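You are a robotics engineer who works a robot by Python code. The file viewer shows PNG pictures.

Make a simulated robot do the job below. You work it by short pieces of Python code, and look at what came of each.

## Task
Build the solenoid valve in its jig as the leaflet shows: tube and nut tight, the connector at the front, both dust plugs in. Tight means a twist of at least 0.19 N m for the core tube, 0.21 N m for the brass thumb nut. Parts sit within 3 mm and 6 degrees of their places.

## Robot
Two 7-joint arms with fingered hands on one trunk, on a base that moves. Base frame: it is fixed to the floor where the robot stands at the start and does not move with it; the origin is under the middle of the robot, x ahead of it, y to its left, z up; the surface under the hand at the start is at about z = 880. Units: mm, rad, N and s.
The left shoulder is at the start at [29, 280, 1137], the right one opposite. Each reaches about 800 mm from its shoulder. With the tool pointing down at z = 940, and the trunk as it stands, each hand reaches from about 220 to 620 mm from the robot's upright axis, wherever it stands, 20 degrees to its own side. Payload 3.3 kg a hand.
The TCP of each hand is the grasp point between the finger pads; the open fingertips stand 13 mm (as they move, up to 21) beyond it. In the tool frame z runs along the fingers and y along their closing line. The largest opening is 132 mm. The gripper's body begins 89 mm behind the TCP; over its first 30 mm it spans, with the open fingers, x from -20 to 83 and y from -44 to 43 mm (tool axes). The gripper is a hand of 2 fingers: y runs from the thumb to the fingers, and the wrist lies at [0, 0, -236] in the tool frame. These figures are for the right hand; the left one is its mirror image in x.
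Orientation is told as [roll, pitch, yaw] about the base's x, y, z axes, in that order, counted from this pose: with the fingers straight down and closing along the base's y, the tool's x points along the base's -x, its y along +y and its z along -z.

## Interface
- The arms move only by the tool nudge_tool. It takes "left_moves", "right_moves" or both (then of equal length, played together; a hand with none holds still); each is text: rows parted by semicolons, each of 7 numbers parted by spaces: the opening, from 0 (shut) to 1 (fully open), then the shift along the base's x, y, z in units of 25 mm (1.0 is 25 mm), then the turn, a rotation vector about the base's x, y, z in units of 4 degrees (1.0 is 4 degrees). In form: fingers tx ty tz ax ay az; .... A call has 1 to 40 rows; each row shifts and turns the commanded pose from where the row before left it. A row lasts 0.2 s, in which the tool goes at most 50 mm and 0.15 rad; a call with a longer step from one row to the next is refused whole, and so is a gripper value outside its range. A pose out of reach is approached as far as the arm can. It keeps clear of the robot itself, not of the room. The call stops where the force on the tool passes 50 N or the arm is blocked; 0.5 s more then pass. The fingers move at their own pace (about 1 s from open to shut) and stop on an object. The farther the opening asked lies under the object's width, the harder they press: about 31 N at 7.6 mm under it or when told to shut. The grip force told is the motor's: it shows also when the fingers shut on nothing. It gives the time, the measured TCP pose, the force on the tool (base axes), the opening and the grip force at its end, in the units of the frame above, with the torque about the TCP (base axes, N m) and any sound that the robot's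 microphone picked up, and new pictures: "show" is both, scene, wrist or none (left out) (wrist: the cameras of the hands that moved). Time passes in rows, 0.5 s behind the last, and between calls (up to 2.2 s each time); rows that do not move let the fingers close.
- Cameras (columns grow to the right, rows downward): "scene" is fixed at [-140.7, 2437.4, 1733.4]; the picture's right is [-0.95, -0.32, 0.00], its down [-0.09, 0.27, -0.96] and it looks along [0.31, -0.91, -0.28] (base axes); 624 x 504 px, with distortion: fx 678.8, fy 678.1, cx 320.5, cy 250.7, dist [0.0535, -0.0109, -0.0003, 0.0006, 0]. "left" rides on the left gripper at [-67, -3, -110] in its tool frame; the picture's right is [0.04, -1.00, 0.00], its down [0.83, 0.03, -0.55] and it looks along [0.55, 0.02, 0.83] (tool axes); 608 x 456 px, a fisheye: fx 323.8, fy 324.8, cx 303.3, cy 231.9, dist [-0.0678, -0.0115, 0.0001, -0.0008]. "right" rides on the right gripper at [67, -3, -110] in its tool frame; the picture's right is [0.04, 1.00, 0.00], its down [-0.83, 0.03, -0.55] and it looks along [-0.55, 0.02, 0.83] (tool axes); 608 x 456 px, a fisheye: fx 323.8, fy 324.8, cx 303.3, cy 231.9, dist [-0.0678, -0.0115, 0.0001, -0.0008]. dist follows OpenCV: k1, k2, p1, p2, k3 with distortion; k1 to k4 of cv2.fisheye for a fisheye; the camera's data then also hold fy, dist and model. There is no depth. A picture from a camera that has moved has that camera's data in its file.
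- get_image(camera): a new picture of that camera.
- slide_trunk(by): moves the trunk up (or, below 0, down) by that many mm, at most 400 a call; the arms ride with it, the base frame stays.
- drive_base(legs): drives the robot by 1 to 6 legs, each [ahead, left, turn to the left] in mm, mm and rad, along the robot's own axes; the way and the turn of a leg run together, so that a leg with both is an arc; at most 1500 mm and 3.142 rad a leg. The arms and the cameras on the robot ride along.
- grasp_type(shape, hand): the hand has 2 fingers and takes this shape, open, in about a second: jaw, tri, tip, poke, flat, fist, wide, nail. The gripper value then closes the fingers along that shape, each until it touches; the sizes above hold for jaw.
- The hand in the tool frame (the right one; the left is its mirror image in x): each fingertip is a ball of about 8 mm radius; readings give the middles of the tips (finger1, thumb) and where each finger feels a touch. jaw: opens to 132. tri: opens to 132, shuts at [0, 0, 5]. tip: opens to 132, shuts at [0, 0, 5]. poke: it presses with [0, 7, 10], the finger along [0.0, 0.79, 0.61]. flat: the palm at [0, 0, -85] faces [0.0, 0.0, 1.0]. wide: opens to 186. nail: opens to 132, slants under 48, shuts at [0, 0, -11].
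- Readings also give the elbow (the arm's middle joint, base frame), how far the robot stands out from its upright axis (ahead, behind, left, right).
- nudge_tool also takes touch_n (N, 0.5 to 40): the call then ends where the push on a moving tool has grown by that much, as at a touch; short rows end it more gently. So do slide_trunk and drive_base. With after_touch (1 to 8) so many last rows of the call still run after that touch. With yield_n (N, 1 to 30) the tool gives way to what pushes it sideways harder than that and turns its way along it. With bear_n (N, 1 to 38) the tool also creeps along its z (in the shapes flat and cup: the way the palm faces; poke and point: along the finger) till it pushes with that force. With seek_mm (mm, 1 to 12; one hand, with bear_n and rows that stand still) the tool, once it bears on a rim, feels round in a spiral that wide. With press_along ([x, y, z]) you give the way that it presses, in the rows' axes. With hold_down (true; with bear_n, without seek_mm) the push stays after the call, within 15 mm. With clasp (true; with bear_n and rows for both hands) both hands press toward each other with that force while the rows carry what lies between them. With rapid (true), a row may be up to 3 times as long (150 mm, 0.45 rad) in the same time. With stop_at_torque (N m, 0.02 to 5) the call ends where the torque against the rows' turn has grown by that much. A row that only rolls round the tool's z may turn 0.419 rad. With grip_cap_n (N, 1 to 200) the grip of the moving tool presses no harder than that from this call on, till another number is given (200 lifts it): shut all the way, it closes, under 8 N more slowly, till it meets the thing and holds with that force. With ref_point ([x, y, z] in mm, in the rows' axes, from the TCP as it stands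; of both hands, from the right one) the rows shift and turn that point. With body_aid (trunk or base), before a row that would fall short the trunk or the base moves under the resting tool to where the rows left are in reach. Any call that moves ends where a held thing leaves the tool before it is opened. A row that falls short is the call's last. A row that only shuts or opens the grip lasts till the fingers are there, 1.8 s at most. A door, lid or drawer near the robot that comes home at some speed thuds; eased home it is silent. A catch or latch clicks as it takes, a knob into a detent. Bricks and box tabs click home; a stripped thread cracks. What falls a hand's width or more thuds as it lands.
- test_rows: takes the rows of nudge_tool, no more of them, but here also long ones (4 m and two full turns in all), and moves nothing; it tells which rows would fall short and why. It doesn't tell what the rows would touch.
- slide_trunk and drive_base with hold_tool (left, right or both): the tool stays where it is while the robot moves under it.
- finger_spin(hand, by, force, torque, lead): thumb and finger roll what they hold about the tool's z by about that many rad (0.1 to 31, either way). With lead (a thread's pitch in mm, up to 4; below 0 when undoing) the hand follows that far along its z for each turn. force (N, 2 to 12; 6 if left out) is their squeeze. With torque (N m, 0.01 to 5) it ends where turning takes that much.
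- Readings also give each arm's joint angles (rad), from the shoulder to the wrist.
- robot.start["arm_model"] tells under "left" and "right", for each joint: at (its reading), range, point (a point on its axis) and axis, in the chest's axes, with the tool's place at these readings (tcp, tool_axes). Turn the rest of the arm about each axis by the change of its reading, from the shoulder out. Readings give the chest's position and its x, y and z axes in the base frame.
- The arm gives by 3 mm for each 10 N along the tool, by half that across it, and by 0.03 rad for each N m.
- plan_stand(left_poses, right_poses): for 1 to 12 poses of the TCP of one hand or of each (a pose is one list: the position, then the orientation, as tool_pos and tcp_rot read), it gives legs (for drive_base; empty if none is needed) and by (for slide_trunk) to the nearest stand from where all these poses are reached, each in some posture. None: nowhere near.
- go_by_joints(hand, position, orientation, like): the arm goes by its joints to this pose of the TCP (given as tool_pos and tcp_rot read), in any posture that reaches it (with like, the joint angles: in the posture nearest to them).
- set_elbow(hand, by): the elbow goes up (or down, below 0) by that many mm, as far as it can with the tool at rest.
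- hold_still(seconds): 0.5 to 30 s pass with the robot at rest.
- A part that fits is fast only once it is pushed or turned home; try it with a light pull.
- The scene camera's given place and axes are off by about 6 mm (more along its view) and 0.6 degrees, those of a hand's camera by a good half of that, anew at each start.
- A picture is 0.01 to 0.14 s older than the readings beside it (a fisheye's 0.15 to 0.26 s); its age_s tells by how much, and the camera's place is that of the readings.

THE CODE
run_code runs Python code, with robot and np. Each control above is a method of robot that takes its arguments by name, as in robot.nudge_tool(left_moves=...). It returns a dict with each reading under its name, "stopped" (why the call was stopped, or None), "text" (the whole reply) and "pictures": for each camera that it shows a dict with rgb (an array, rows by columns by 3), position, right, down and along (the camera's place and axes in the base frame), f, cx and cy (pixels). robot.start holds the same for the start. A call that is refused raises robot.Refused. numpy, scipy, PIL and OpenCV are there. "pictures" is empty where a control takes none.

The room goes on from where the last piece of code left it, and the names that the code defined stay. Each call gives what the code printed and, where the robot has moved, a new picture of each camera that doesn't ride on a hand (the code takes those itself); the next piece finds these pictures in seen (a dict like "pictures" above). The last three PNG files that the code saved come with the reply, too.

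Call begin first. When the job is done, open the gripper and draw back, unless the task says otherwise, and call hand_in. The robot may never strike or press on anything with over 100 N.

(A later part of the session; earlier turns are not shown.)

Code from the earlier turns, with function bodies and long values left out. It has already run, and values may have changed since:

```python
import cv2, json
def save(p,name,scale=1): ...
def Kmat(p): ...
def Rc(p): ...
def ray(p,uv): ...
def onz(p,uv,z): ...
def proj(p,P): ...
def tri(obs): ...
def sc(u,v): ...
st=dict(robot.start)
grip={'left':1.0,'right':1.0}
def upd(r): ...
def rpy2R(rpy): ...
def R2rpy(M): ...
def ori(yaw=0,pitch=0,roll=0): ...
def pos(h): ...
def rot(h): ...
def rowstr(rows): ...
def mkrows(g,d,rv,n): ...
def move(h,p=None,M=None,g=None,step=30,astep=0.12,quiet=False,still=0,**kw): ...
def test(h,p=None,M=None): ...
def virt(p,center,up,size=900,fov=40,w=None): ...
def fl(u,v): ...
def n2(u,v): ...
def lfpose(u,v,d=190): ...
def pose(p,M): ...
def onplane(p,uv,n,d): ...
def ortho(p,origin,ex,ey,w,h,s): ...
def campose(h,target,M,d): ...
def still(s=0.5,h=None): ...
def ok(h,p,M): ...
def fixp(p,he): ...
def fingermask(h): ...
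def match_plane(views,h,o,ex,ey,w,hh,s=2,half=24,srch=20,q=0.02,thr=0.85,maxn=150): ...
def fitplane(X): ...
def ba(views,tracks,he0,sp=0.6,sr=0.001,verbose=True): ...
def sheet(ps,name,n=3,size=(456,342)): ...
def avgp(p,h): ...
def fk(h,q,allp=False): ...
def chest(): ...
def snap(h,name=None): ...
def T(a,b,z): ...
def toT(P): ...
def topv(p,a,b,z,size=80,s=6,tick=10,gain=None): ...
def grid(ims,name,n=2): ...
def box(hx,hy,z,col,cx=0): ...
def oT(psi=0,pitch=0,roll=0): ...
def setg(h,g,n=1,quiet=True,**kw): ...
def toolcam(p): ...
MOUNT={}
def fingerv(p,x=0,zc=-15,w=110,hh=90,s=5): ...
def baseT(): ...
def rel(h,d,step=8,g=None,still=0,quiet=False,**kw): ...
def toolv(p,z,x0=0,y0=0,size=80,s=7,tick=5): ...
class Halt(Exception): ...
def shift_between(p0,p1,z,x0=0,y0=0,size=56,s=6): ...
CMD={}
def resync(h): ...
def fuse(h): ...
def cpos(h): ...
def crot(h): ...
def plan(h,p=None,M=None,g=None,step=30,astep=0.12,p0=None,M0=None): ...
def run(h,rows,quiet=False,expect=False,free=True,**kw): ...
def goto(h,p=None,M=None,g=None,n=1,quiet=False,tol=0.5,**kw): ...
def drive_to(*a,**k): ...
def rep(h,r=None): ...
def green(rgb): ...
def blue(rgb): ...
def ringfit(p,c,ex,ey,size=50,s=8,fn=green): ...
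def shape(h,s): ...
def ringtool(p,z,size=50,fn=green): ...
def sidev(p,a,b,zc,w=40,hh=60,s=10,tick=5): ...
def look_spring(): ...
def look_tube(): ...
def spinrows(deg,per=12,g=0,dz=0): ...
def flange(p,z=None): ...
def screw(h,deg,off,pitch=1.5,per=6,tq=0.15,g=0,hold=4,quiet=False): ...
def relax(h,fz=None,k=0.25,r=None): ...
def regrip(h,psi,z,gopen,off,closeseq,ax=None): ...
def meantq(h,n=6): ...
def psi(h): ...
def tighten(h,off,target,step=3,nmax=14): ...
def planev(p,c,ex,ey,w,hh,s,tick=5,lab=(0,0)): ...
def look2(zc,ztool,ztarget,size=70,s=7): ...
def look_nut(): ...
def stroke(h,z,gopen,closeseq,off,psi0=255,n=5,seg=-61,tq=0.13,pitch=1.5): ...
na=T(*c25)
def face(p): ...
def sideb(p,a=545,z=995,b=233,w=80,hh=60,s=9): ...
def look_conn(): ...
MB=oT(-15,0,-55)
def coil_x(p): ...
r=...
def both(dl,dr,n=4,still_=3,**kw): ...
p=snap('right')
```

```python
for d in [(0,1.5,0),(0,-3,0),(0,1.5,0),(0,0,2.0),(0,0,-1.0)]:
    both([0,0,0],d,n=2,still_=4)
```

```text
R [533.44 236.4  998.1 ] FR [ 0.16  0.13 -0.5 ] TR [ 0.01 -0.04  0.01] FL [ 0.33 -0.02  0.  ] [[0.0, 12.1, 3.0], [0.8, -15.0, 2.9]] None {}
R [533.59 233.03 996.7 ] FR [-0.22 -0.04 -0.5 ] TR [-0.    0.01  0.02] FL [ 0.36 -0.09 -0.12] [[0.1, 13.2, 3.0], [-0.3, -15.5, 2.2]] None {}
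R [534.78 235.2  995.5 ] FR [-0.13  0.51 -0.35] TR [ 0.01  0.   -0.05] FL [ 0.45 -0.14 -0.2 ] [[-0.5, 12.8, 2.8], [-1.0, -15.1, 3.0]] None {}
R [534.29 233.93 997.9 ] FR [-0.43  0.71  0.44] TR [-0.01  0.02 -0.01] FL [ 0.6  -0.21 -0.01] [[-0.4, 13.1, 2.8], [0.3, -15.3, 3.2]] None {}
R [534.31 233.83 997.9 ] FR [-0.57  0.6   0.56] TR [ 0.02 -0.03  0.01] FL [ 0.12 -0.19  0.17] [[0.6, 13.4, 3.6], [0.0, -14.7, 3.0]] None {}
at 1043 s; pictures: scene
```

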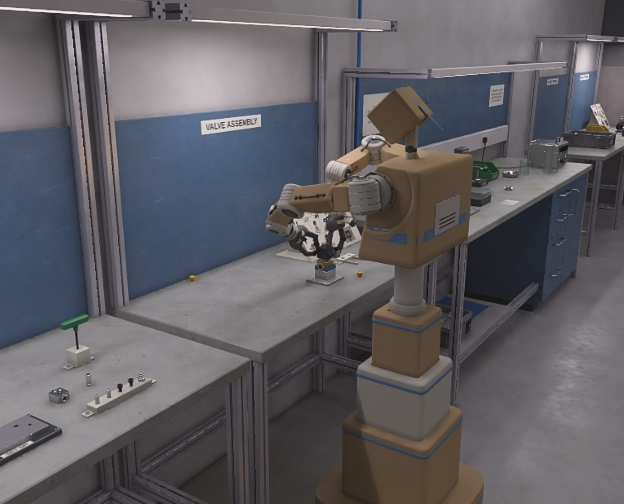

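```python
both([10,0,0],[-5,0.6,-0.5]); resync('left')
goto('left',T(650,330,1020),MB,n=0,step=15)
goto('left',T(590,410,1020),oT(90,50),n=0); setg('left',1.0,1)
O2=(T(512,328,975),oT(115,50))
if ok('left',T(500,400,1000),O2[1]): goto('left',T(500,400,1000),O2[1],n=0)
if ok('left',*O2): goto('left',*O2,n=0,step=10,touch_n=5)
pl=snap('left','conn_obl'); print(toT(pl['position']))
def gam(im,g=0.55): return (255*(im/255.)**g).astype(np.uint8)
def sidev2(p,*a,g=0.55,**k):
    q=dict(p); q['rgb']=gam(p['rgb'],g); return sidev(q,*a,**k)
grid([sidev2(pl,556,234,994,60,60,16)],'a.png',1)
```

```text
R [528.23 235.35 999.  ] FR [-0.11  0.32 -0.23] TR [ 0.01 -0.04  0.01] FL [ 0.15 -0.2   0.11] [[0.1, 13.9, 3.3], [-0.2, -14.2, 2.7]] None {}
l t=1047.4 abz=[ 650.68  330.18 1017.7 ] rpψ=[-54.83  -0.23 -15.02] mF=[0.4  0.09 0.07] T=[-0.01  0.05  0.  ] w=0.1 gf=31.2 {'right_touch': [[0.4, 12.9, 3.4], [-0.2, -15.1, 3.1]]}
l t=1051.5 abz=[ 589.68  409.26 1021.1 ] rpψ=[ 0.34 49.96 90.35] mF=[ 0.06 -0.16 -0.11] T=[0.   0.   0.03] w=0.1 gf=31.5 {'right_touch': [[-0.5, 12.6, 3.0], [0.2, -14.3, 3.2]]}
l t=1054.2 abz=[ 500.58  400.62 1001.1 ] rpψ=[  0.4   49.79 115.38] mF=[0.38 0.07 0.11] T=[ 0.03  0.01 -0.02] w=131.9 gf=0.1 {'right_touch': [[-0.1, 13.6, 3.6], [-0.2, -15.0, 3.5]]}
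l t=1058.5 abz=[512.54 329.33 976.7 ] rpψ=[  0.4   49.79 115.27] mF=[-0.07  0.08  0.06] T=[-0.02 -0.03  0.  ] w=131.9 gf=0.0 {'right_touch': [[0.2, 12.7, 2.6], [0.0, -14.8, 3.3]]}
[466.5  439.57 994.41]
at 1058 s; pictures: scene, a.png
```

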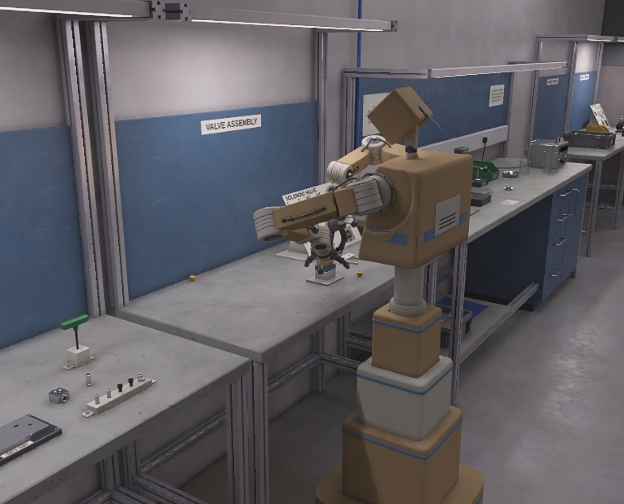

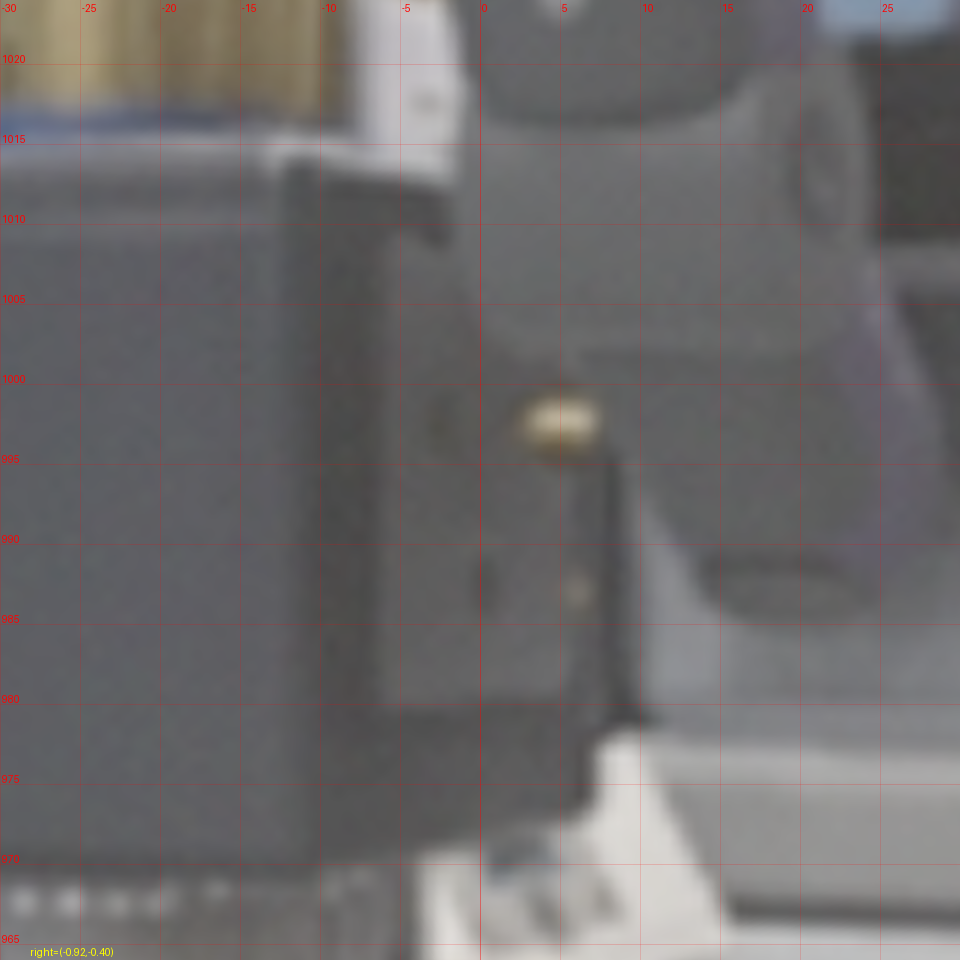

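```python
def look_conn():
    p=snap('right'); pl=snap('left'); print('cam',toT(p['position']-p['R']@MOUNT['right'][0]),'cmd',toT(cpos('right')))
    q=dict(p); q['rgb']=gam(p['rgb'])
    fx=-(556.3-toT(pos('right'))[0])
    return [sidev2(pl,556,234,994,40,40,14),planev(toolcam(q),[fx,0,pos('right')[2]-997],[0,1,0],[0,0,-1],40,40,14),toolv(q,-8.6,x0=-18,size=40,s=14)]
ims=look_conn()
rel('right',[3.0,0,0],step=1,still=3); ims+=look_conn()
grid(ims,'a.png',3)
```

```text
cam [528.51 235.74 997.87] cmd [529.09 235.91 996.5 ]
r t=1059.7 abz=[530.68 235.47 997.4 ] rpψ=[-0.11  0.23 -2.65] mF=[0.41 0.02 0.01] T=[0.   0.   0.01] w=29.2 gf=31.0 {'right_touch': [[0.6, 12.6, 2.1], [-1.0, -14.6, 3.3]]}
cam [531.66 235.68 997.17] cmd [531.38 235.69 996.95]
at 1060 s; pictures: scene, a.png
```

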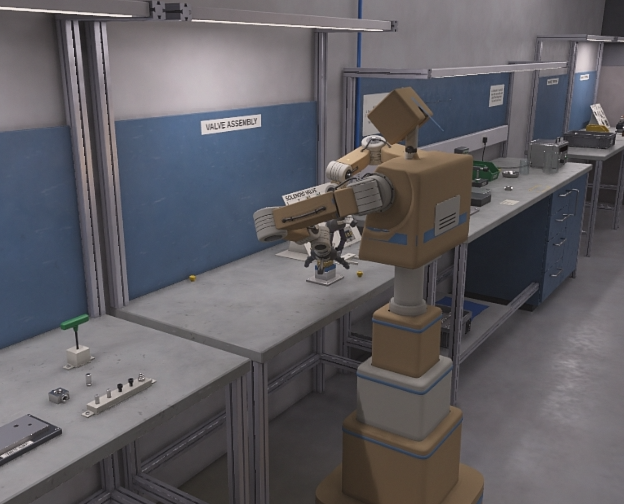

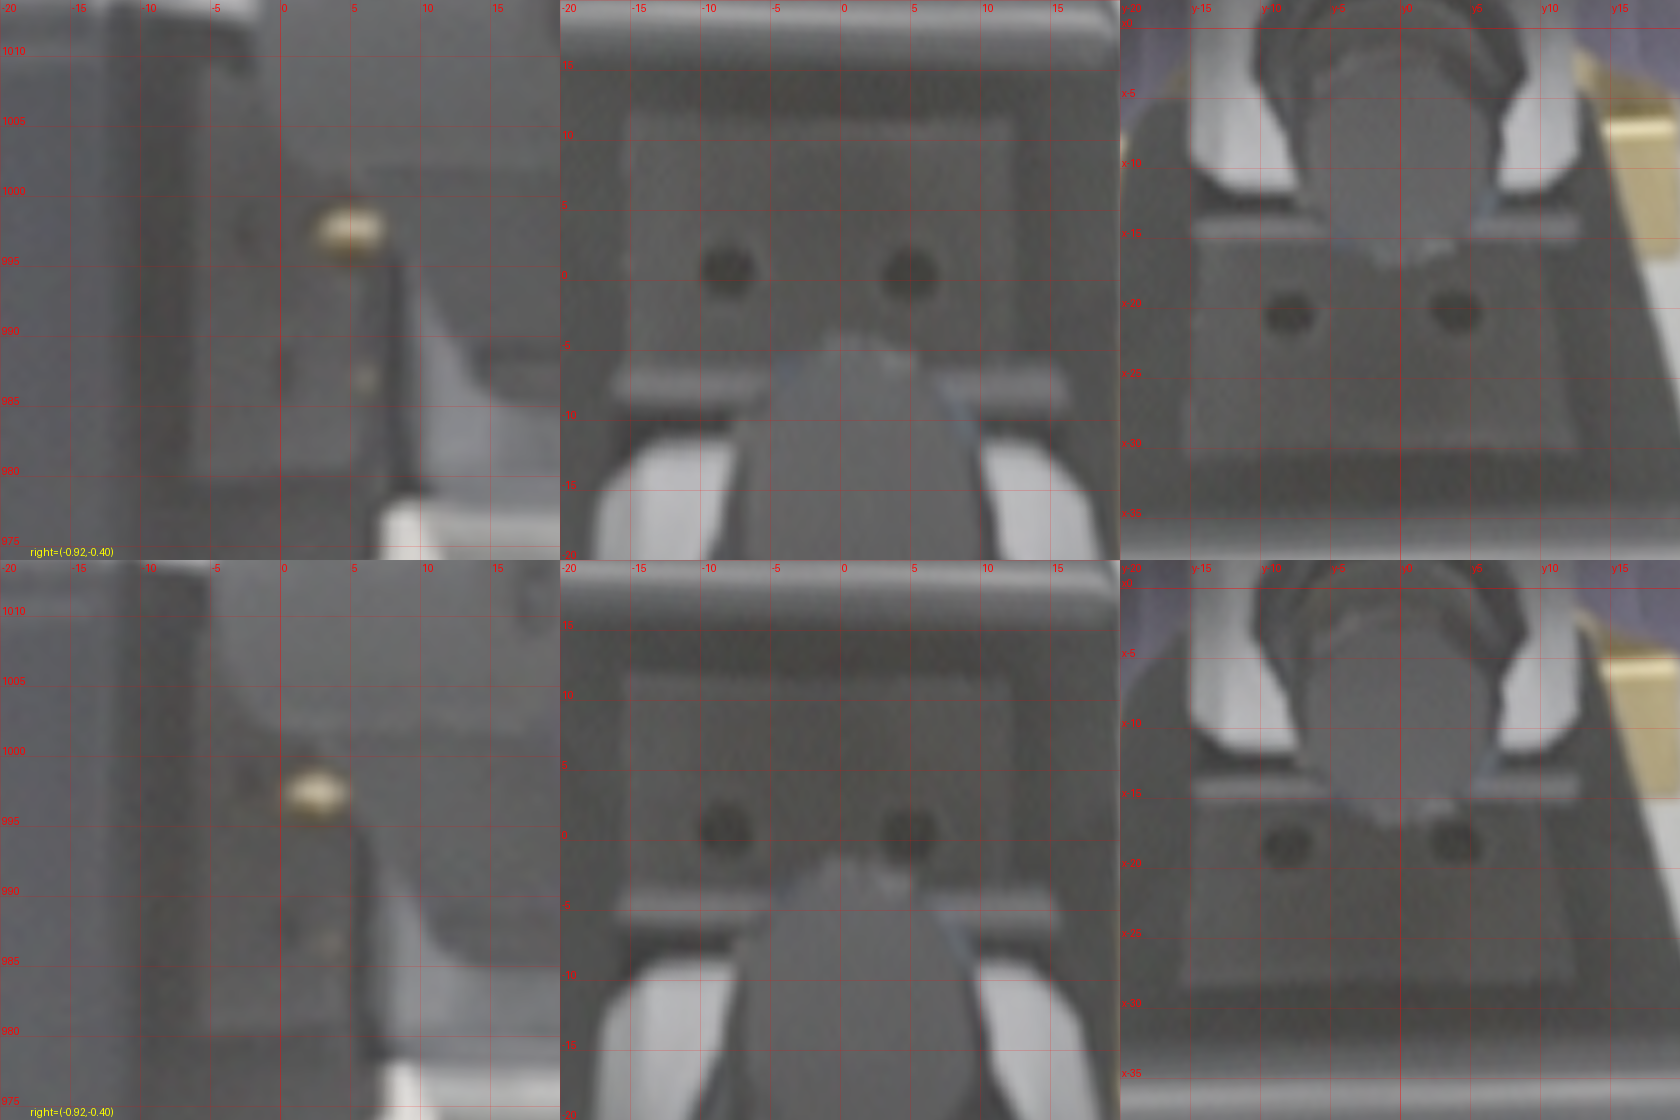

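```python
rel('right',[1.5,-0.6,0.2],step=0.8,still=3); ims=look_conn()
r=rel('right',[8,-0.2,0],step=0.5,touch_n=2,expect=True); still(1,'right'); ims+=look_conn()
grid(ims,'a.png',3)
```

```text
r t=1061.0 abz=[532.32 236.73 997.6 ] rpψ=[-0.11  0.23 -2.65] mF=[ 0.28 -0.01 -0.56] T=[-0.03  0.   -0.02] w=29.2 gf=30.9 {'right_touch': [[-0.5, 13.6, 3.6], [-0.5, -15.5, 3.2]]}
cam [532.44 236.87 998.07] cmd [532.88 235.09 997.15]
r t=1062.2 abz=[534.26 234.44 997.8 ] rpψ=[-0.11  0.23 -2.65] F=[-0.9 -1.4  0.8] T=[0.03 0.04 0.  ] w=28.2 gf=31.1 STOP: stopped in row 3 (right hand): the force on the tool changed by as much as was asked; the commanded pose now lies on the row's line, as far along as the tool got {'right_touch': [[-0.5, 13.0, 3.2], [-0.3, -15.4, 2.8]]}
r t=1063.2 abz=[534.35 234.47 997.8 ] rpψ=[-0.11  0.23 -2.65] mF=[-0.86 -1.51 -0.08] T=[ 0.01  0.   -0.05] w=28.2 gf=31.6 {'right_touch': [[0.0, 12.7, 3.9], [-0.8, -14.9, 2.8]]}
cam [533.51 235.13 997.42] cmd [534.26 234.44 997.8 ]
at 1063 s; pictures: scene, a.png
```

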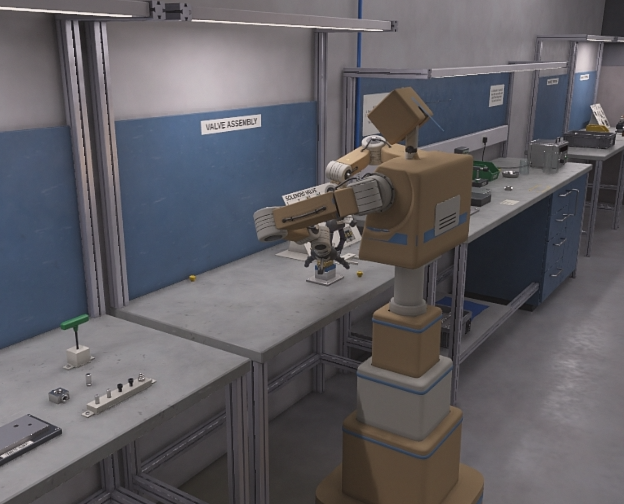

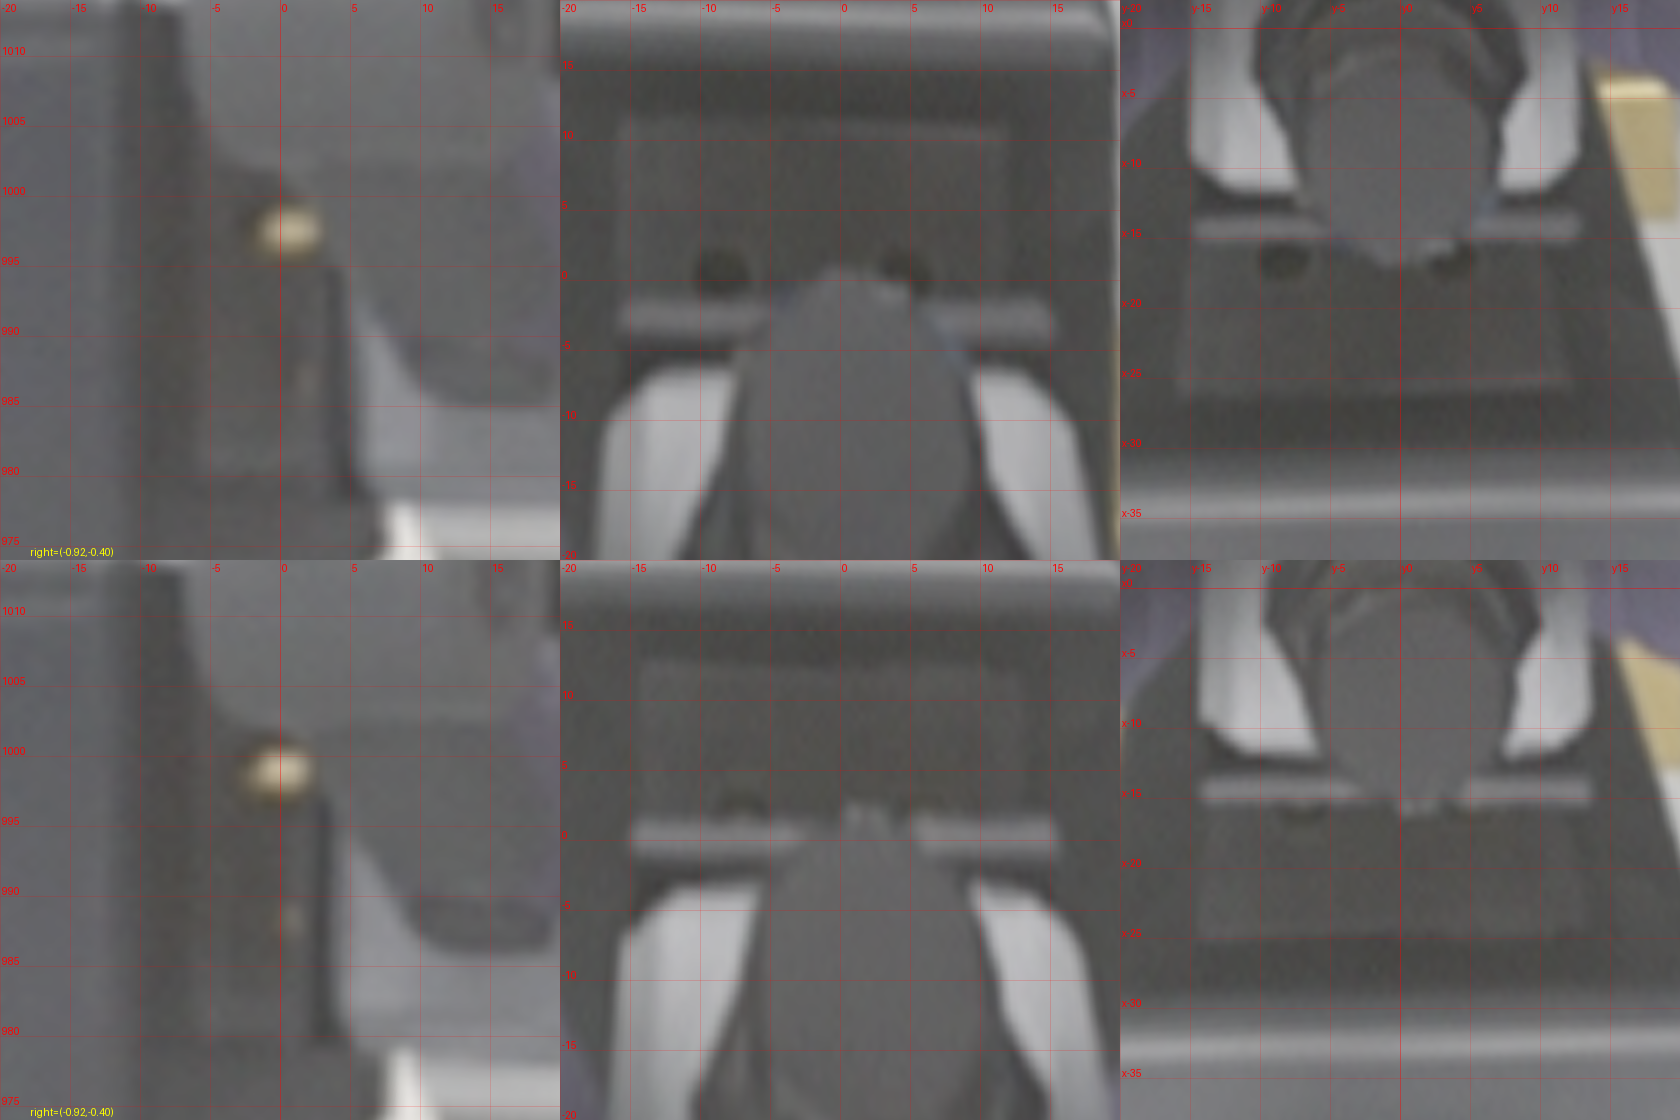

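```python
def extra(r): return {k:v for k,v in r.items() if k not in robot.start and 'mean force' not in k and 'joints allow' not in k and 'touch' not in k}
rel('right',[0,-0.3,0.4],still=3,free=False)
for i in range(9):
    r=rel('right',toT(na)*0.8,step=0.8,still=3,free=False,quiet=True); FR=toT(r['right_mean force'])
    print(i,toT(pos('right')),'FR',FR,'coil x',coil_x(snap('right')),extra(r))
    if FR[0]<-5.5: break
grid(look_conn(),'a.png',3)
```

```text
r t=1064.0 abz=[534.23 234.54 998.2 ] rpψ=[-0.11  0.06 -2.7 ] mF=[-0.5  -2.   -0.56] T=[-0.02  0.   -0.03] w=28.2 gf=30.8 {'right_touch': [[0.0, 12.8, 3.6], [0.3, -15.2, 2.5]]}
0 [534.57 234.42 997.9 ] FR [-1.1  -1.11 -0.1 ] coil x -22.2 {}
1 [534.16 234.41 997.8 ] FR [-1.77 -1.06 -0.84] coil x -20.9 {}
2 [534.28 234.34 997.8 ] FR [-1.7  -1.3  -0.88] coil x -20.8 {}
3 [536.1  234.51 997.9 ] FR [-3.38 -1.77 -0.74] coil x -19.9 {}
4 [536.29 234.56 997.4 ] FR [-4.33 -1.4   0.55] coil x -20.1 {}
5 [536.16 233.49 997.3 ] FR [-4.95 -2.28  0.67] coil x -19.8 {}
6 [536.81 234.17 998.2 ] FR [-4.85 -2.61  0.22] coil x -19.3 {}
7 [537.31 234.2  998.1 ] FR [-5.18 -2.59  0.86] coil x -19.4 {}
8 [538.6  234.43 999.  ] FR [-5.77 -2.34  1.61] coil x -19.4 {}
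cam [539.25 234.25 998.45] cmd [541.45 233.83 998.2 ]
at 1074 s; pictures: scene, a.png
```

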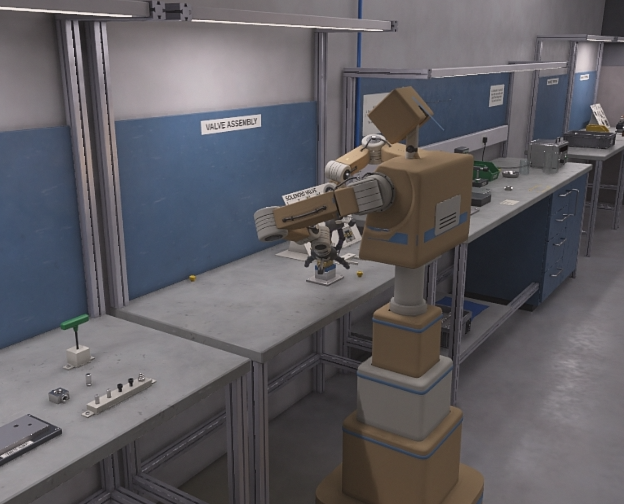

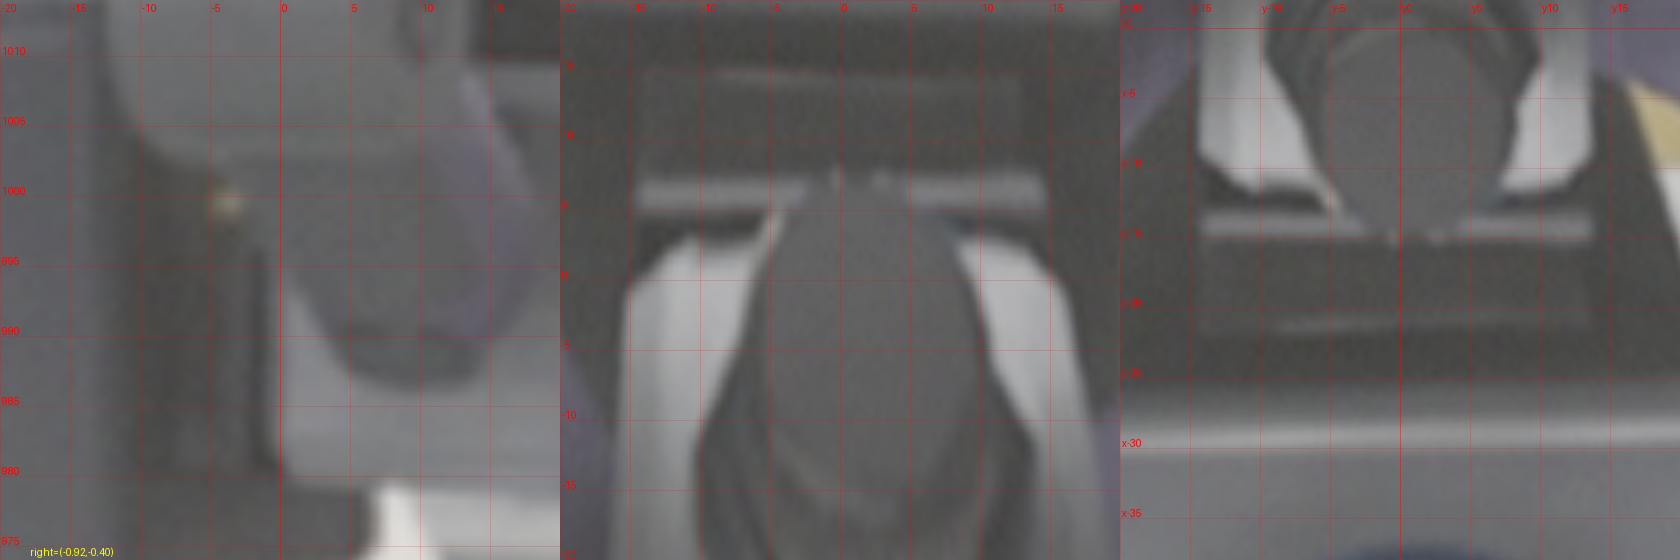

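```python
rep('right'); rep('left')
print(toT(cpos('right')) if callable(cpos) else cpos)
```

```text
r t=1073.9 abz=[538.6  234.43 999.  ] rpψ=[-0.11  0.17 -2.7 ] F=[-6.5 -1.8  1.9] T=[ 0.    0.   -0.05] w=27.9 gf=31.0
l t=1073.9 abz=[512.76 328.87 976.3 ] rpψ=[  0.4   49.79 115.27] F=[-1.  -0.6 -0.9] T=[-0.01 -0.03  0.01] w=131.9 gf=0.1
[541.45 233.83 998.2 ]
at 1074 s; pictures: none, as the robot has not moved
```

```python
ims=look_conn()
grid(ims,'c1.png',3)
p=snap('right'); print(coil_x(p)); pl=snap('left')
grid([p['rgb'],pl['rgb']],'c2.png',2)
```

```text
cam [539.25 234.25 998.45] cmd [541.45 233.83 998.2 ]
-19.4
at 1074 s; pictures: c1.png, c2.png
```

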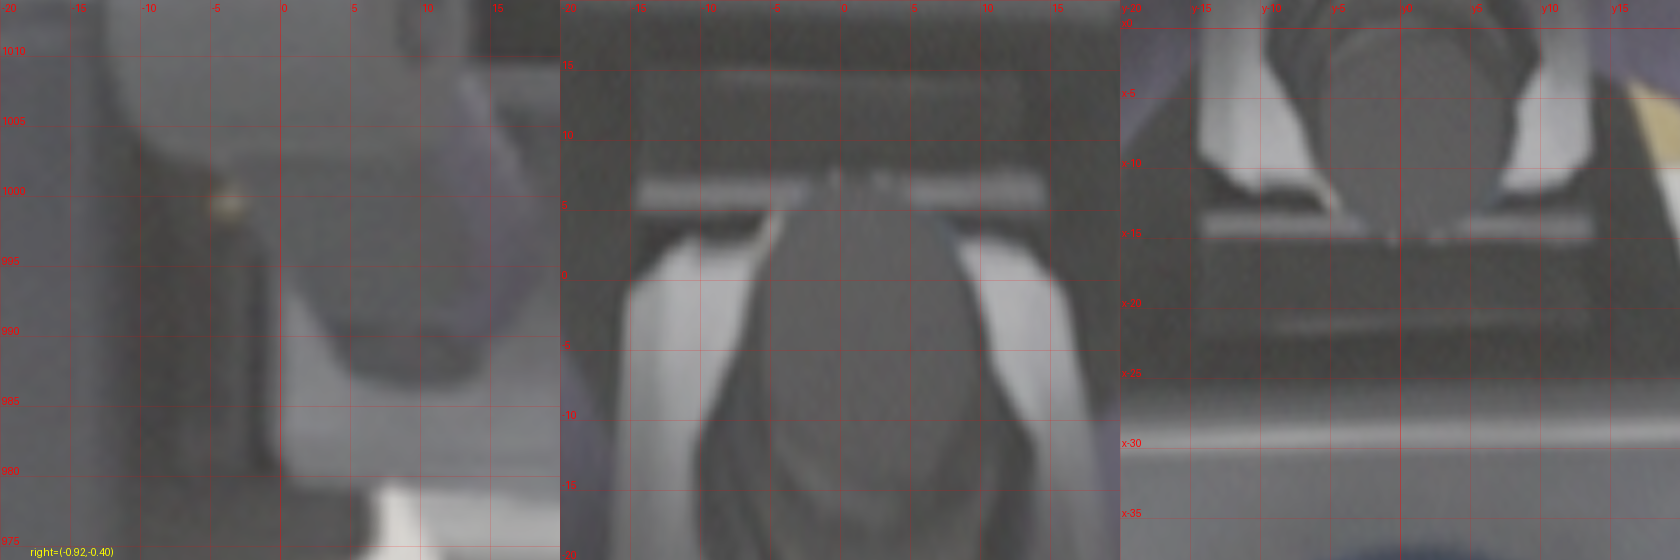

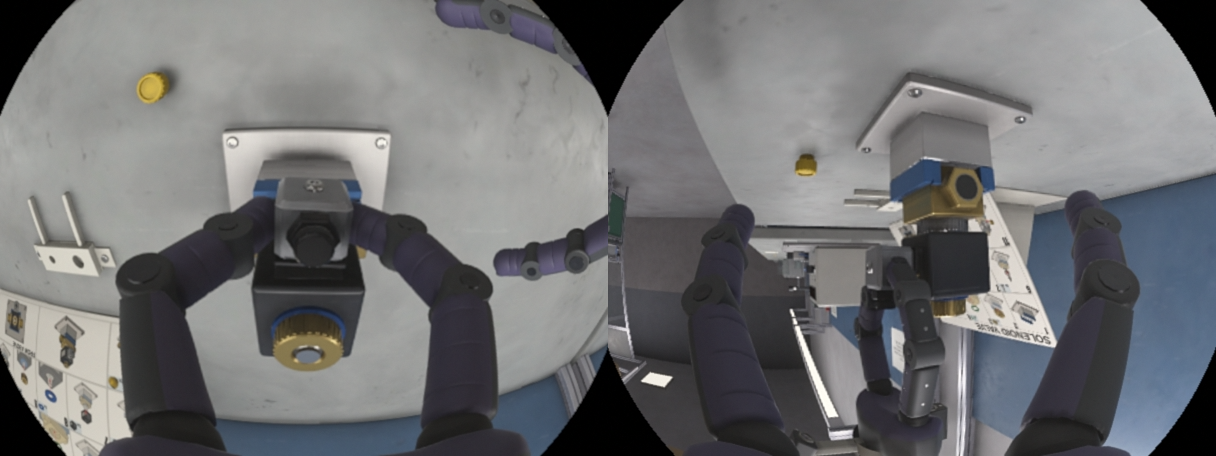

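```python
rel('right',[-1.0,0.05,0],step=0.5,still=3,free=False)
print(coil_x(snap('right')))
goto('left',T(500,400,1000),n=0)
goto('left',T(590,410,1020),oT(90,50),n=0)
setg('left',0.01,3)
goto('left',T(650,330,1020),MB)
still(1,'right')
pl=snap('left'); p=snap('right')
grid([p['rgb'],pl['rgb']],'c2.png',2)
```

```text
r t=1075.2 abz=[538.6  234.43 999.1 ] rpψ=[-0.11  0.17 -2.7 ] mF=[-4.26 -1.96  1.09] T=[ 0.04  0.   -0.05] w=27.9 gf=31.3 {'right_touch': [[-0.2, 12.4, 4.2], [0.4, -14.2, 2.8]]}
-19.4
l t=1076.4 abz=[ 500.33  401.59 1001.1 ] rpψ=[  0.4   49.79 115.27] mF=[-0.27  0.35  0.16] T=[-0.02  0.03 -0.03] w=131.9 gf=0.1 {'right_touch': [[0.0, 13.8, 4.0], [-0.1, -15.0, 2.7]]}
l t=1077.8 abz=[ 591.36  411.14 1019.6 ] rpψ=[ 0.52 49.96 90.35] mF=[-0.18  0.25 -0.24] T=[0.01 0.   0.  ] w=131.9 gf=0.1 {'right_touch': [[0.4, 12.8, 4.0], [0.5, -15.2, 3.1]]}
l t=1088.5 abz=[ 650.07  330.95 1019.6 ] rpψ=[-55.06  -0.06 -14.96] mF=[ 0.01 -0.19  0.  ] T=[-0.02 -0.01  0.  ] w=0.4 gf=30.9 {'right_touch': [[-0.7, 14.0, 4.0], [-0.5, -14.1, 3.1]]}
r t=1089.5 abz=[538.72 234.36 998.9 ] rpψ=[-0.11  0.23 -2.65] mF=[-3.82 -0.76  0.31] T=[ 0.04 -0.02 -0.05] w=27.6 gf=31.0 {'right_touch': [[0.2, 13.5, 4.0], [0.7, -13.2, 3.1]]}
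at 1090 s; pictures: scene, c2.png
```

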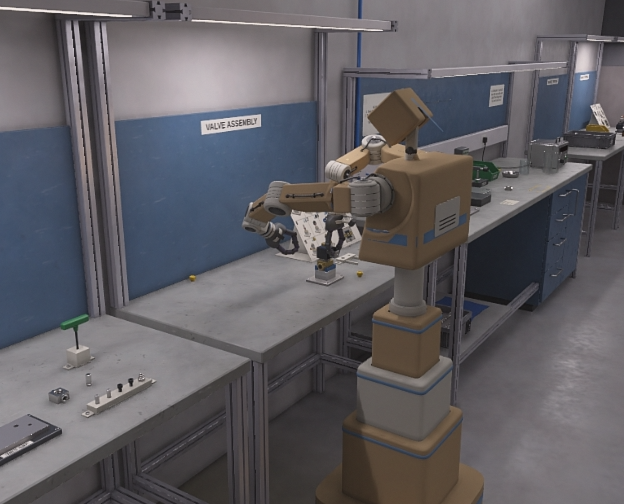

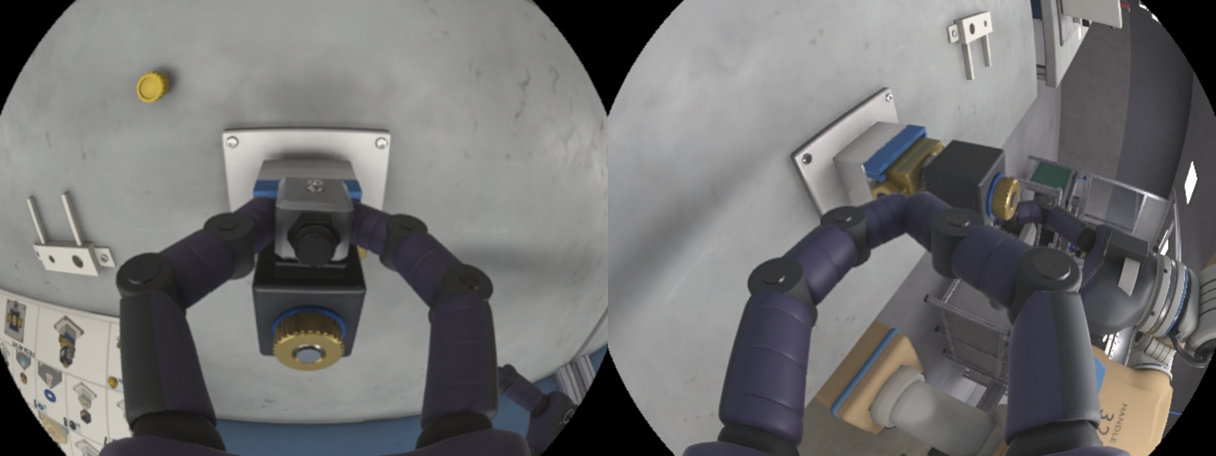

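```python
goto('left',T(632,240,996))
goto('left',T(622,236,997))
r=rel('left',[-12,0,0],step=0.8,touch_n=2,expect=True)
r=still(1,'right'); rep('left',r)
pl=snap('left'); p=snap('right'); print(coil_x(p))
grid([p['rgb'],pl['rgb']],'c2.png',2)
```

```text
l t=1091.5 abz=[631.95 240.25 995.8 ] rpψ=[-55.    -0.06 -14.85] mF=[ 0.04  0.01 -0.09] T=[-0.03 -0.01  0.01] w=0.4 gf=30.7 {'right_touch': [[0.7, 14.6, 4.5], [-0.1, -13.2, 3.3]]}
l t=1092.2 abz=[621.58 236.   995.4 ] rpψ=[-55.    -0.17 -14.85] mF=[-0.31 -0.27 -0.32] T=[ 0.05  0.02 -0.01] w=0.4 gf=31.1 {'right_touch': [[0.2, 14.2, 4.3], [0.1, -14.5, 3.1]]}
l t=1094.6 abz=[615.76 236.14 997.5 ] rpψ=[-54.95   0.   -14.91] F=[ 0.4 -0.3 -0.3] T=[ 0.05 -0.01  0.09] w=0.4 gf=31.2 STOP: stopped in row 9 (left hand): the force on the tool changed by as much as was asked; the commanded pose now lies on the row's line, as far along as the tool got {'right_touch': [[-0.3, 13.4, 3.8], [0.1, -14.2, 2.8]]}
r t=1095.6 abz=[538.19 233.61 997.9 ] rpψ=[ 0.06  0.11 -2.65] mF=[-2.41 -0.18 -1.43] T=[0.03 0.02 0.  ] w=27.4 gf=31.9 {'right_touch': [[0.1, 14.1, 4.7], [-0.5, -13.7, 2.9]]}
l t=1095.6 abz=[615.76 236.14 997.5 ] rpψ=[-54.77   0.   -14.79] mF=[ 1.12 -0.37 -0.64] T=[-0.01 -0.05  0.  ] w=0.4 gf=30.7 {'right_touch': [[0.1, 14.1, 4.7], [-0.5, -13.7, 2.9]]}
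-18.0
at 1096 s; pictures: scene, c2.png
```

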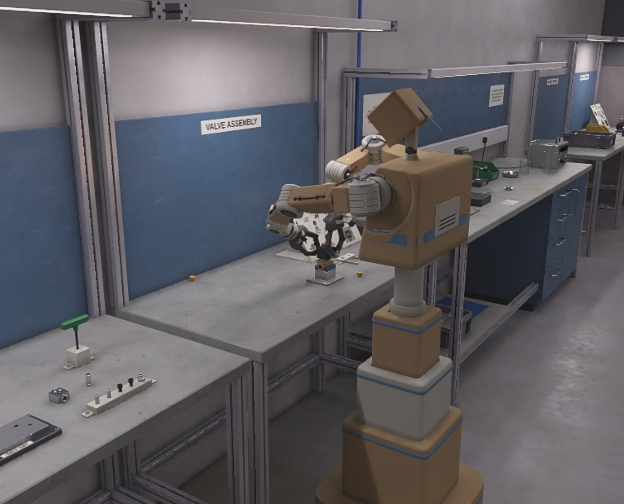

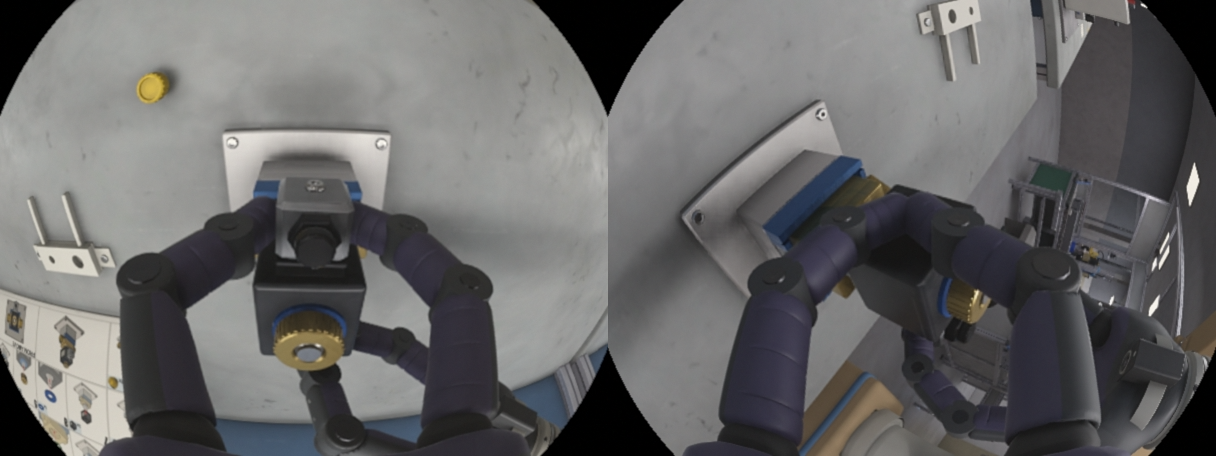

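```python
for i in range(3):
    r=both([-0.6,0,0],[0.9,-0.04,0])
    print(coil_x(snap('right')), r.get('sound'), [k for k in r if 'sound' in k or 'heard' in k])
p=snap('right'); q=dict(p); q['rgb']=gam(p['rgb'])
grid([p['rgb'],toolv(q,-8.6,x0=-18,size=40,s=14)],'c2.png',2)
```

```text
R [538.32 233.53 997.6 ] FR [-4.19 -0.01  0.41] TR [ 0.07  0.03 -0.01] FL [0.41 0.25 0.64] [[0.2, 13.7, 3.4], [0.1, -14.3, 3.2]] None {}
-18.1 None []
R [538.41 233.56 997.8 ] FR [-4.91 -0.05 -0.68] TR [0.04 0.   0.  ] FL [ 1.68  0.3  -0.46] [[-0.8, 13.5, 3.9], [0.2, -14.3, 2.0]] None {}
-17.9 None []
R [538.7  234.05 999.4 ] FR [-7.53  0.48 -0.56] TR [ 0.01  0.04 -0.01] FL [ 2.97 -0.23  0.2 ] [[0.5, 14.5, 4.2], [-0.5, -13.7, 2.6]] None {}
-17.1 None []
Traceback (most recent call last):
  File "code129", line 6, in <module>
    grid([p['rgb'],toolv(q,-8.6,x0=-18,size=40,s=14)],'c2.png',2)
    ~~~~^^^^^^^^^^^^^^^^^^^^^^^^^^^^^^^^^^^^^^^^^^^^^^^^^^^^^^^^^
  File "code19", line 25, in grid
    Image.fromarray(np.vstack([np.hstack(ims[i:i+n]) for i in range(0,len(ims),n)])).save(name)
                               ~~~~~~~~~^^^^^^^^^^^^
ValueError: all the input array dimensions except for the concatenation axis must match exactly, but along dimension 0, the array at index 0 has size 456 and the array at index 1 has size 560
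at 1100 s; pictures: scene
```

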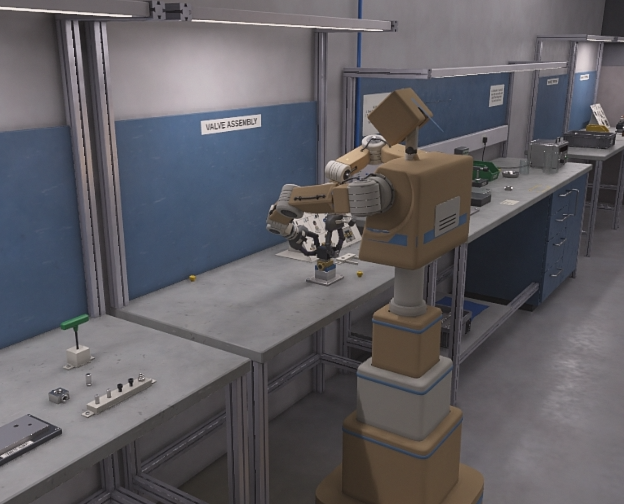

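```python
ims=[]
for i in range(3):
    r=both([-0.9,0,0],[0.6,-0.03,0])
    p=snap('right'); print(coil_x(p))
    q=dict(p); q['rgb']=gam(p['rgb']); ims.append(toolv(q,-8.6,x0=-18,size=40,s=14))
print(r['text'][:1500])
grid(ims,'c2.png',3)
```

```text
R [538.8  234.07 999.5 ] FR [-7.75  0.2  -0.53] TR [0.07 0.06 0.  ] FL [ 3.68 -0.39  0.38] [[0.1, 14.2, 3.9], [0.9, -14.1, 2.3]] None {}
-17.1
R [540.79 233.97 998.8 ] FR [-6.01 -0.3   0.3 ] TR [ 0.05  0.05 -0.02] FL [ 4.9  -0.57  0.35] [[0.3, 14.3, 3.8], [0.5, -14.4, 3.2]] None {}
-15.5
R [541.73 234.32 997.7 ] FR [-5.98 -0.21  1.6 ] TR [ 0.05 -0.04  0.02] FL [ 5.52 -1.01  0.06] [[-0.6, 13.8, 3.8], [-0.1, -14.3, 3.0]] None {'heard': 'snap'}
-15.1
time: 1104.9
left_tool_pos: [654.4, 73.4, 996.6]
left_tcp_rot: [-0.957, -0.002, -0.509]
left_ft_force: [4.5, -3.2, -0.2]
left_mean force: [5.09, -2.37, 0.06]
left_wrist_torque: [0.02, 0.0, 0.05]
left_gripper_width: 0.4
left_gripper_force: 31.5
left_shape: jaw
left_fingertips: [[0.7, 4.0, 5.1], [0.3, -6.8, 3.2]]
left_joint angles: [1.456, -0.059, -2.21, 0.833, -0.002, 0.813, -1.78]
left_elbow: [613.2, 442.9, 1267.0]
right_tool_pos: [583.3, 90.2, 997.7]
right_tcp_rot: [0.001, 0.004, -0.301]
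right_ft_force: [-5.7, 1.7, 1.5]
right_mean force: [-5.84, 1.3, 1.6]
right_wrist_torque: [0.04, -0.05, 0.02]
right_gripper_width: 27.4
right_gripper_force: 30.6
right_shape: jaw
right_fingertips: [[0.3, 16.1, 2.5], [0.1, -18.9, 1.8]]
right_touch: [[-0.6, 13.8, 3.8], [-0.1, -14.3, 3.0]]
right_joint angles: [1.787, 0.129, -1.93, 1.679, -1.22, 0.173, 1.576]
right_elbow: [477.5, -71.1, 1367.4]
left joints allow a turn about the tool's z of: [1.571, -3.316]
right joints allow a turn about the tool's z of: [1.396, -4.887]
trunk travel left (down, up): [-598.0, 163.0]
robot x, y, heading: [255.3, 291.2, -0.267]
stands out: [559.0, 291.0, 340.0, 351.0]
chest position: [259.6, 289.2, 1316.7]
chest axes: [[0.9646, -0.2634, -0.0095], [0.2634, 0.9647, 0.0004], [0.0091, -0.0029, 1.0]]
heard: snap
at 1105 s; pictures: scene, c2.png
```

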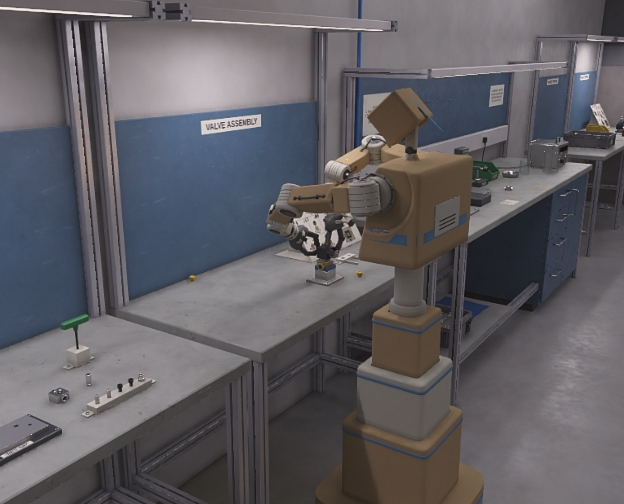

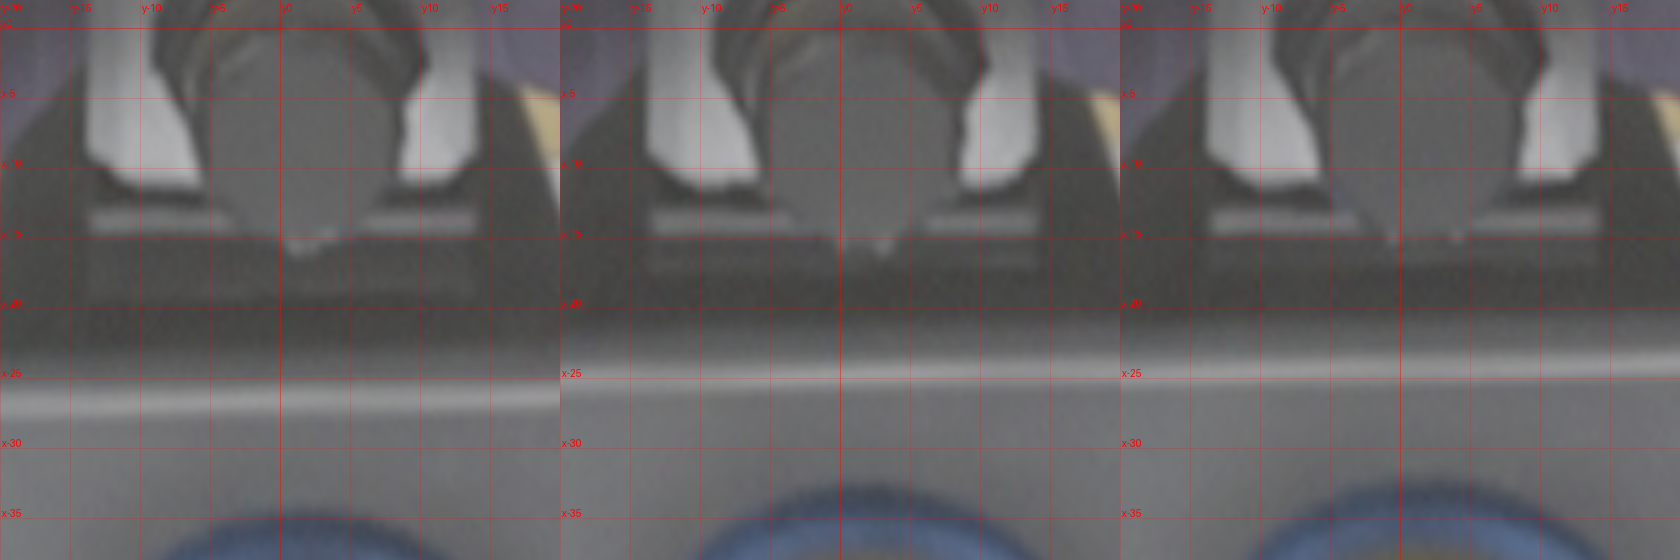

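```python
for i in range(2):
    r=both([-0.9,0,0],[0.9,-0.04,0])
    p=snap('right'); print(coil_x(p))
for i in range(2):
    r=both([2.2,0,0],[-1.8,0.08,0])
    p=snap('right'); print(coil_x(p))
rel('left',[10,0,0],step=3,still=1)
for i in range(3):
    rel('right',[-0.9,0.04,0],step=0.3,still=3,free=False)
    p=snap('right'); print(coil_x(p))
    if toT(st['right_ft_force'])[0]>2.5: break
```

```text
R [541.92 234.37 997.8 ] FR [-6.    0.37  0.67] TR [0.04 0.03 0.01] FL [ 7.64 -0.78 -0.08] [[-0.1, 13.8, 4.1], [0.5, -14.2, 3.5]] None {}
-14.7
R [542.26 234.25 997.9 ] FR [-9.23  0.78  2.17] TR [0.04 0.04 0.05] FL [ 9.54 -1.97  0.31] [[-0.3, 14.5, 4.3], [0.4, -14.4, 3.3]] None {}
-14.2
R [542.29 234.16 998.  ] FR [-6.04  0.4   1.42] TR [0.01 0.03 0.07] FL [ 5.95 -1.47  0.13] [[-0.3, 14.4, 5.0], [0.4, -13.4, 2.6]] None {}
-14.3
R [541.97 234.18 998.  ] FR [0.59 0.45 1.02] TR [0.06 0.01 0.02] FL [ 1.32 -0.7   0.72] [[-1.0, 12.9, 4.8], [0.2, -14.2, 3.2]] None {}
-14.5
l t=1112.1 abz=[624.74 237.76 997.8 ] rpψ=[-55.06   0.   -14.85] F=[-0.6 -0.6 -0.6] T=[ 0.01 -0.01 -0.02] w=0.4 gf=31.2 {'right_touch': [[-0.3, 13.7, 4.8], [-0.7, -14.3, 3.9]]}
r t=1113.6 abz=[541.32 234.32 997.9 ] rpψ=[-0.06  0.   -2.59] mF=[ 3.46 -0.26  1.3 ] T=[ 0.05 -0.03  0.  ] w=27.4 gf=31.5 {'right_touch': [[-0.5, 13.6, 5.0], [0.5, -14.3, 3.0]]}
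-14.6
at 1114 s; pictures: scene
```

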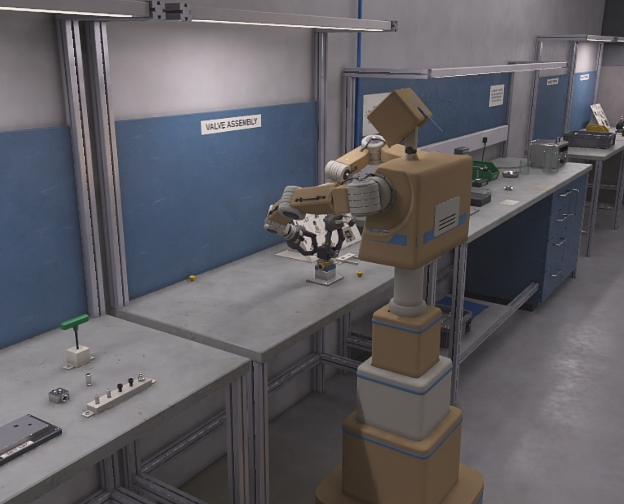

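```python
rel('right',[1.0,-0.04,0],step=0.4,still=3,free=False)
goto('left',T(634,242,997),n=0)
goto('left',T(650,330,1020),n=0)
setg('right',0.30,3); setg('right',0.42,3); rep('right')
rel('right',[-6,0,70],step=10,still=2)
goto('left',T(590,410,1020),oT(90,50),n=0)
setg('left',1,3)
goto('left',T(580,345,985),oT(90,50))
pl=snap('left'); p=snap('right')
grid([p['rgb'],pl['rgb']],'c2.png',2)
```

```text
r t=1114.9 abz=[541.61 234.39 997.9 ] rpψ=[-0.06  0.06 -2.59] mF=[ 1.94 -0.05  1.21] T=[ 0.08 -0.03  0.01] w=27.2 gf=30.9 {'right_touch': [[0.1, 13.6, 4.8], [-0.4, -13.9, 2.8]]}
l t=1116.2 abz=[634.76 242.95 996.1 ] rpψ=[-54.95   0.   -14.74] mF=[0.22 0.02 0.06] T=[-0.02  0.03 -0.01] w=0.4 gf=31.0 {'right_touch': [[-0.1, 14.0, 4.6], [0.3, -13.8, 2.6]]}
l t=1118.1 abz=[ 649.69  329.61 1020.9 ] rpψ=[-55.    -0.06 -14.96] mF=[-0.18  0.01  0.22] T=[0.   0.02 0.01] w=0.4 gf=31.3 {'right_touch': [[0.1, 14.6, 5.1], [-0.2, -14.0, 3.2]]}
r t=1120.7 abz=[541.35 235.36 997.5 ] rpψ=[-0.11  0.06 -2.59] F=[0.5 0.8 0.2] T=[ 0.    0.   -0.01] w=55.6 gf=0.0
r t=1122.8 abz=[ 535.5   234.04 1068.6 ] rpψ=[-0.11  0.06 -2.59] mF=[-0.24 -0.02  0.19] T=[ 0.    0.02 -0.01] w=55.7 gf=0.1
l t=1126.9 abz=[ 589.9   409.62 1020.6 ] rpψ=[-0.4  50.08 89.66] mF=[-0.15 -0.15  0.01] T=[ 0.01 -0.02  0.  ] w=0.4 gf=31.4
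l t=1129.8 abz=[580.86 344.34 984.6 ] rpψ=[ 0.11 50.13 90.  ] mF=[ 0.08 -0.15 -0.1 ] T=[-0.03 -0.05  0.  ] w=131.9 gf=0.0
at 1130 s; pictures: scene, c2.png
```

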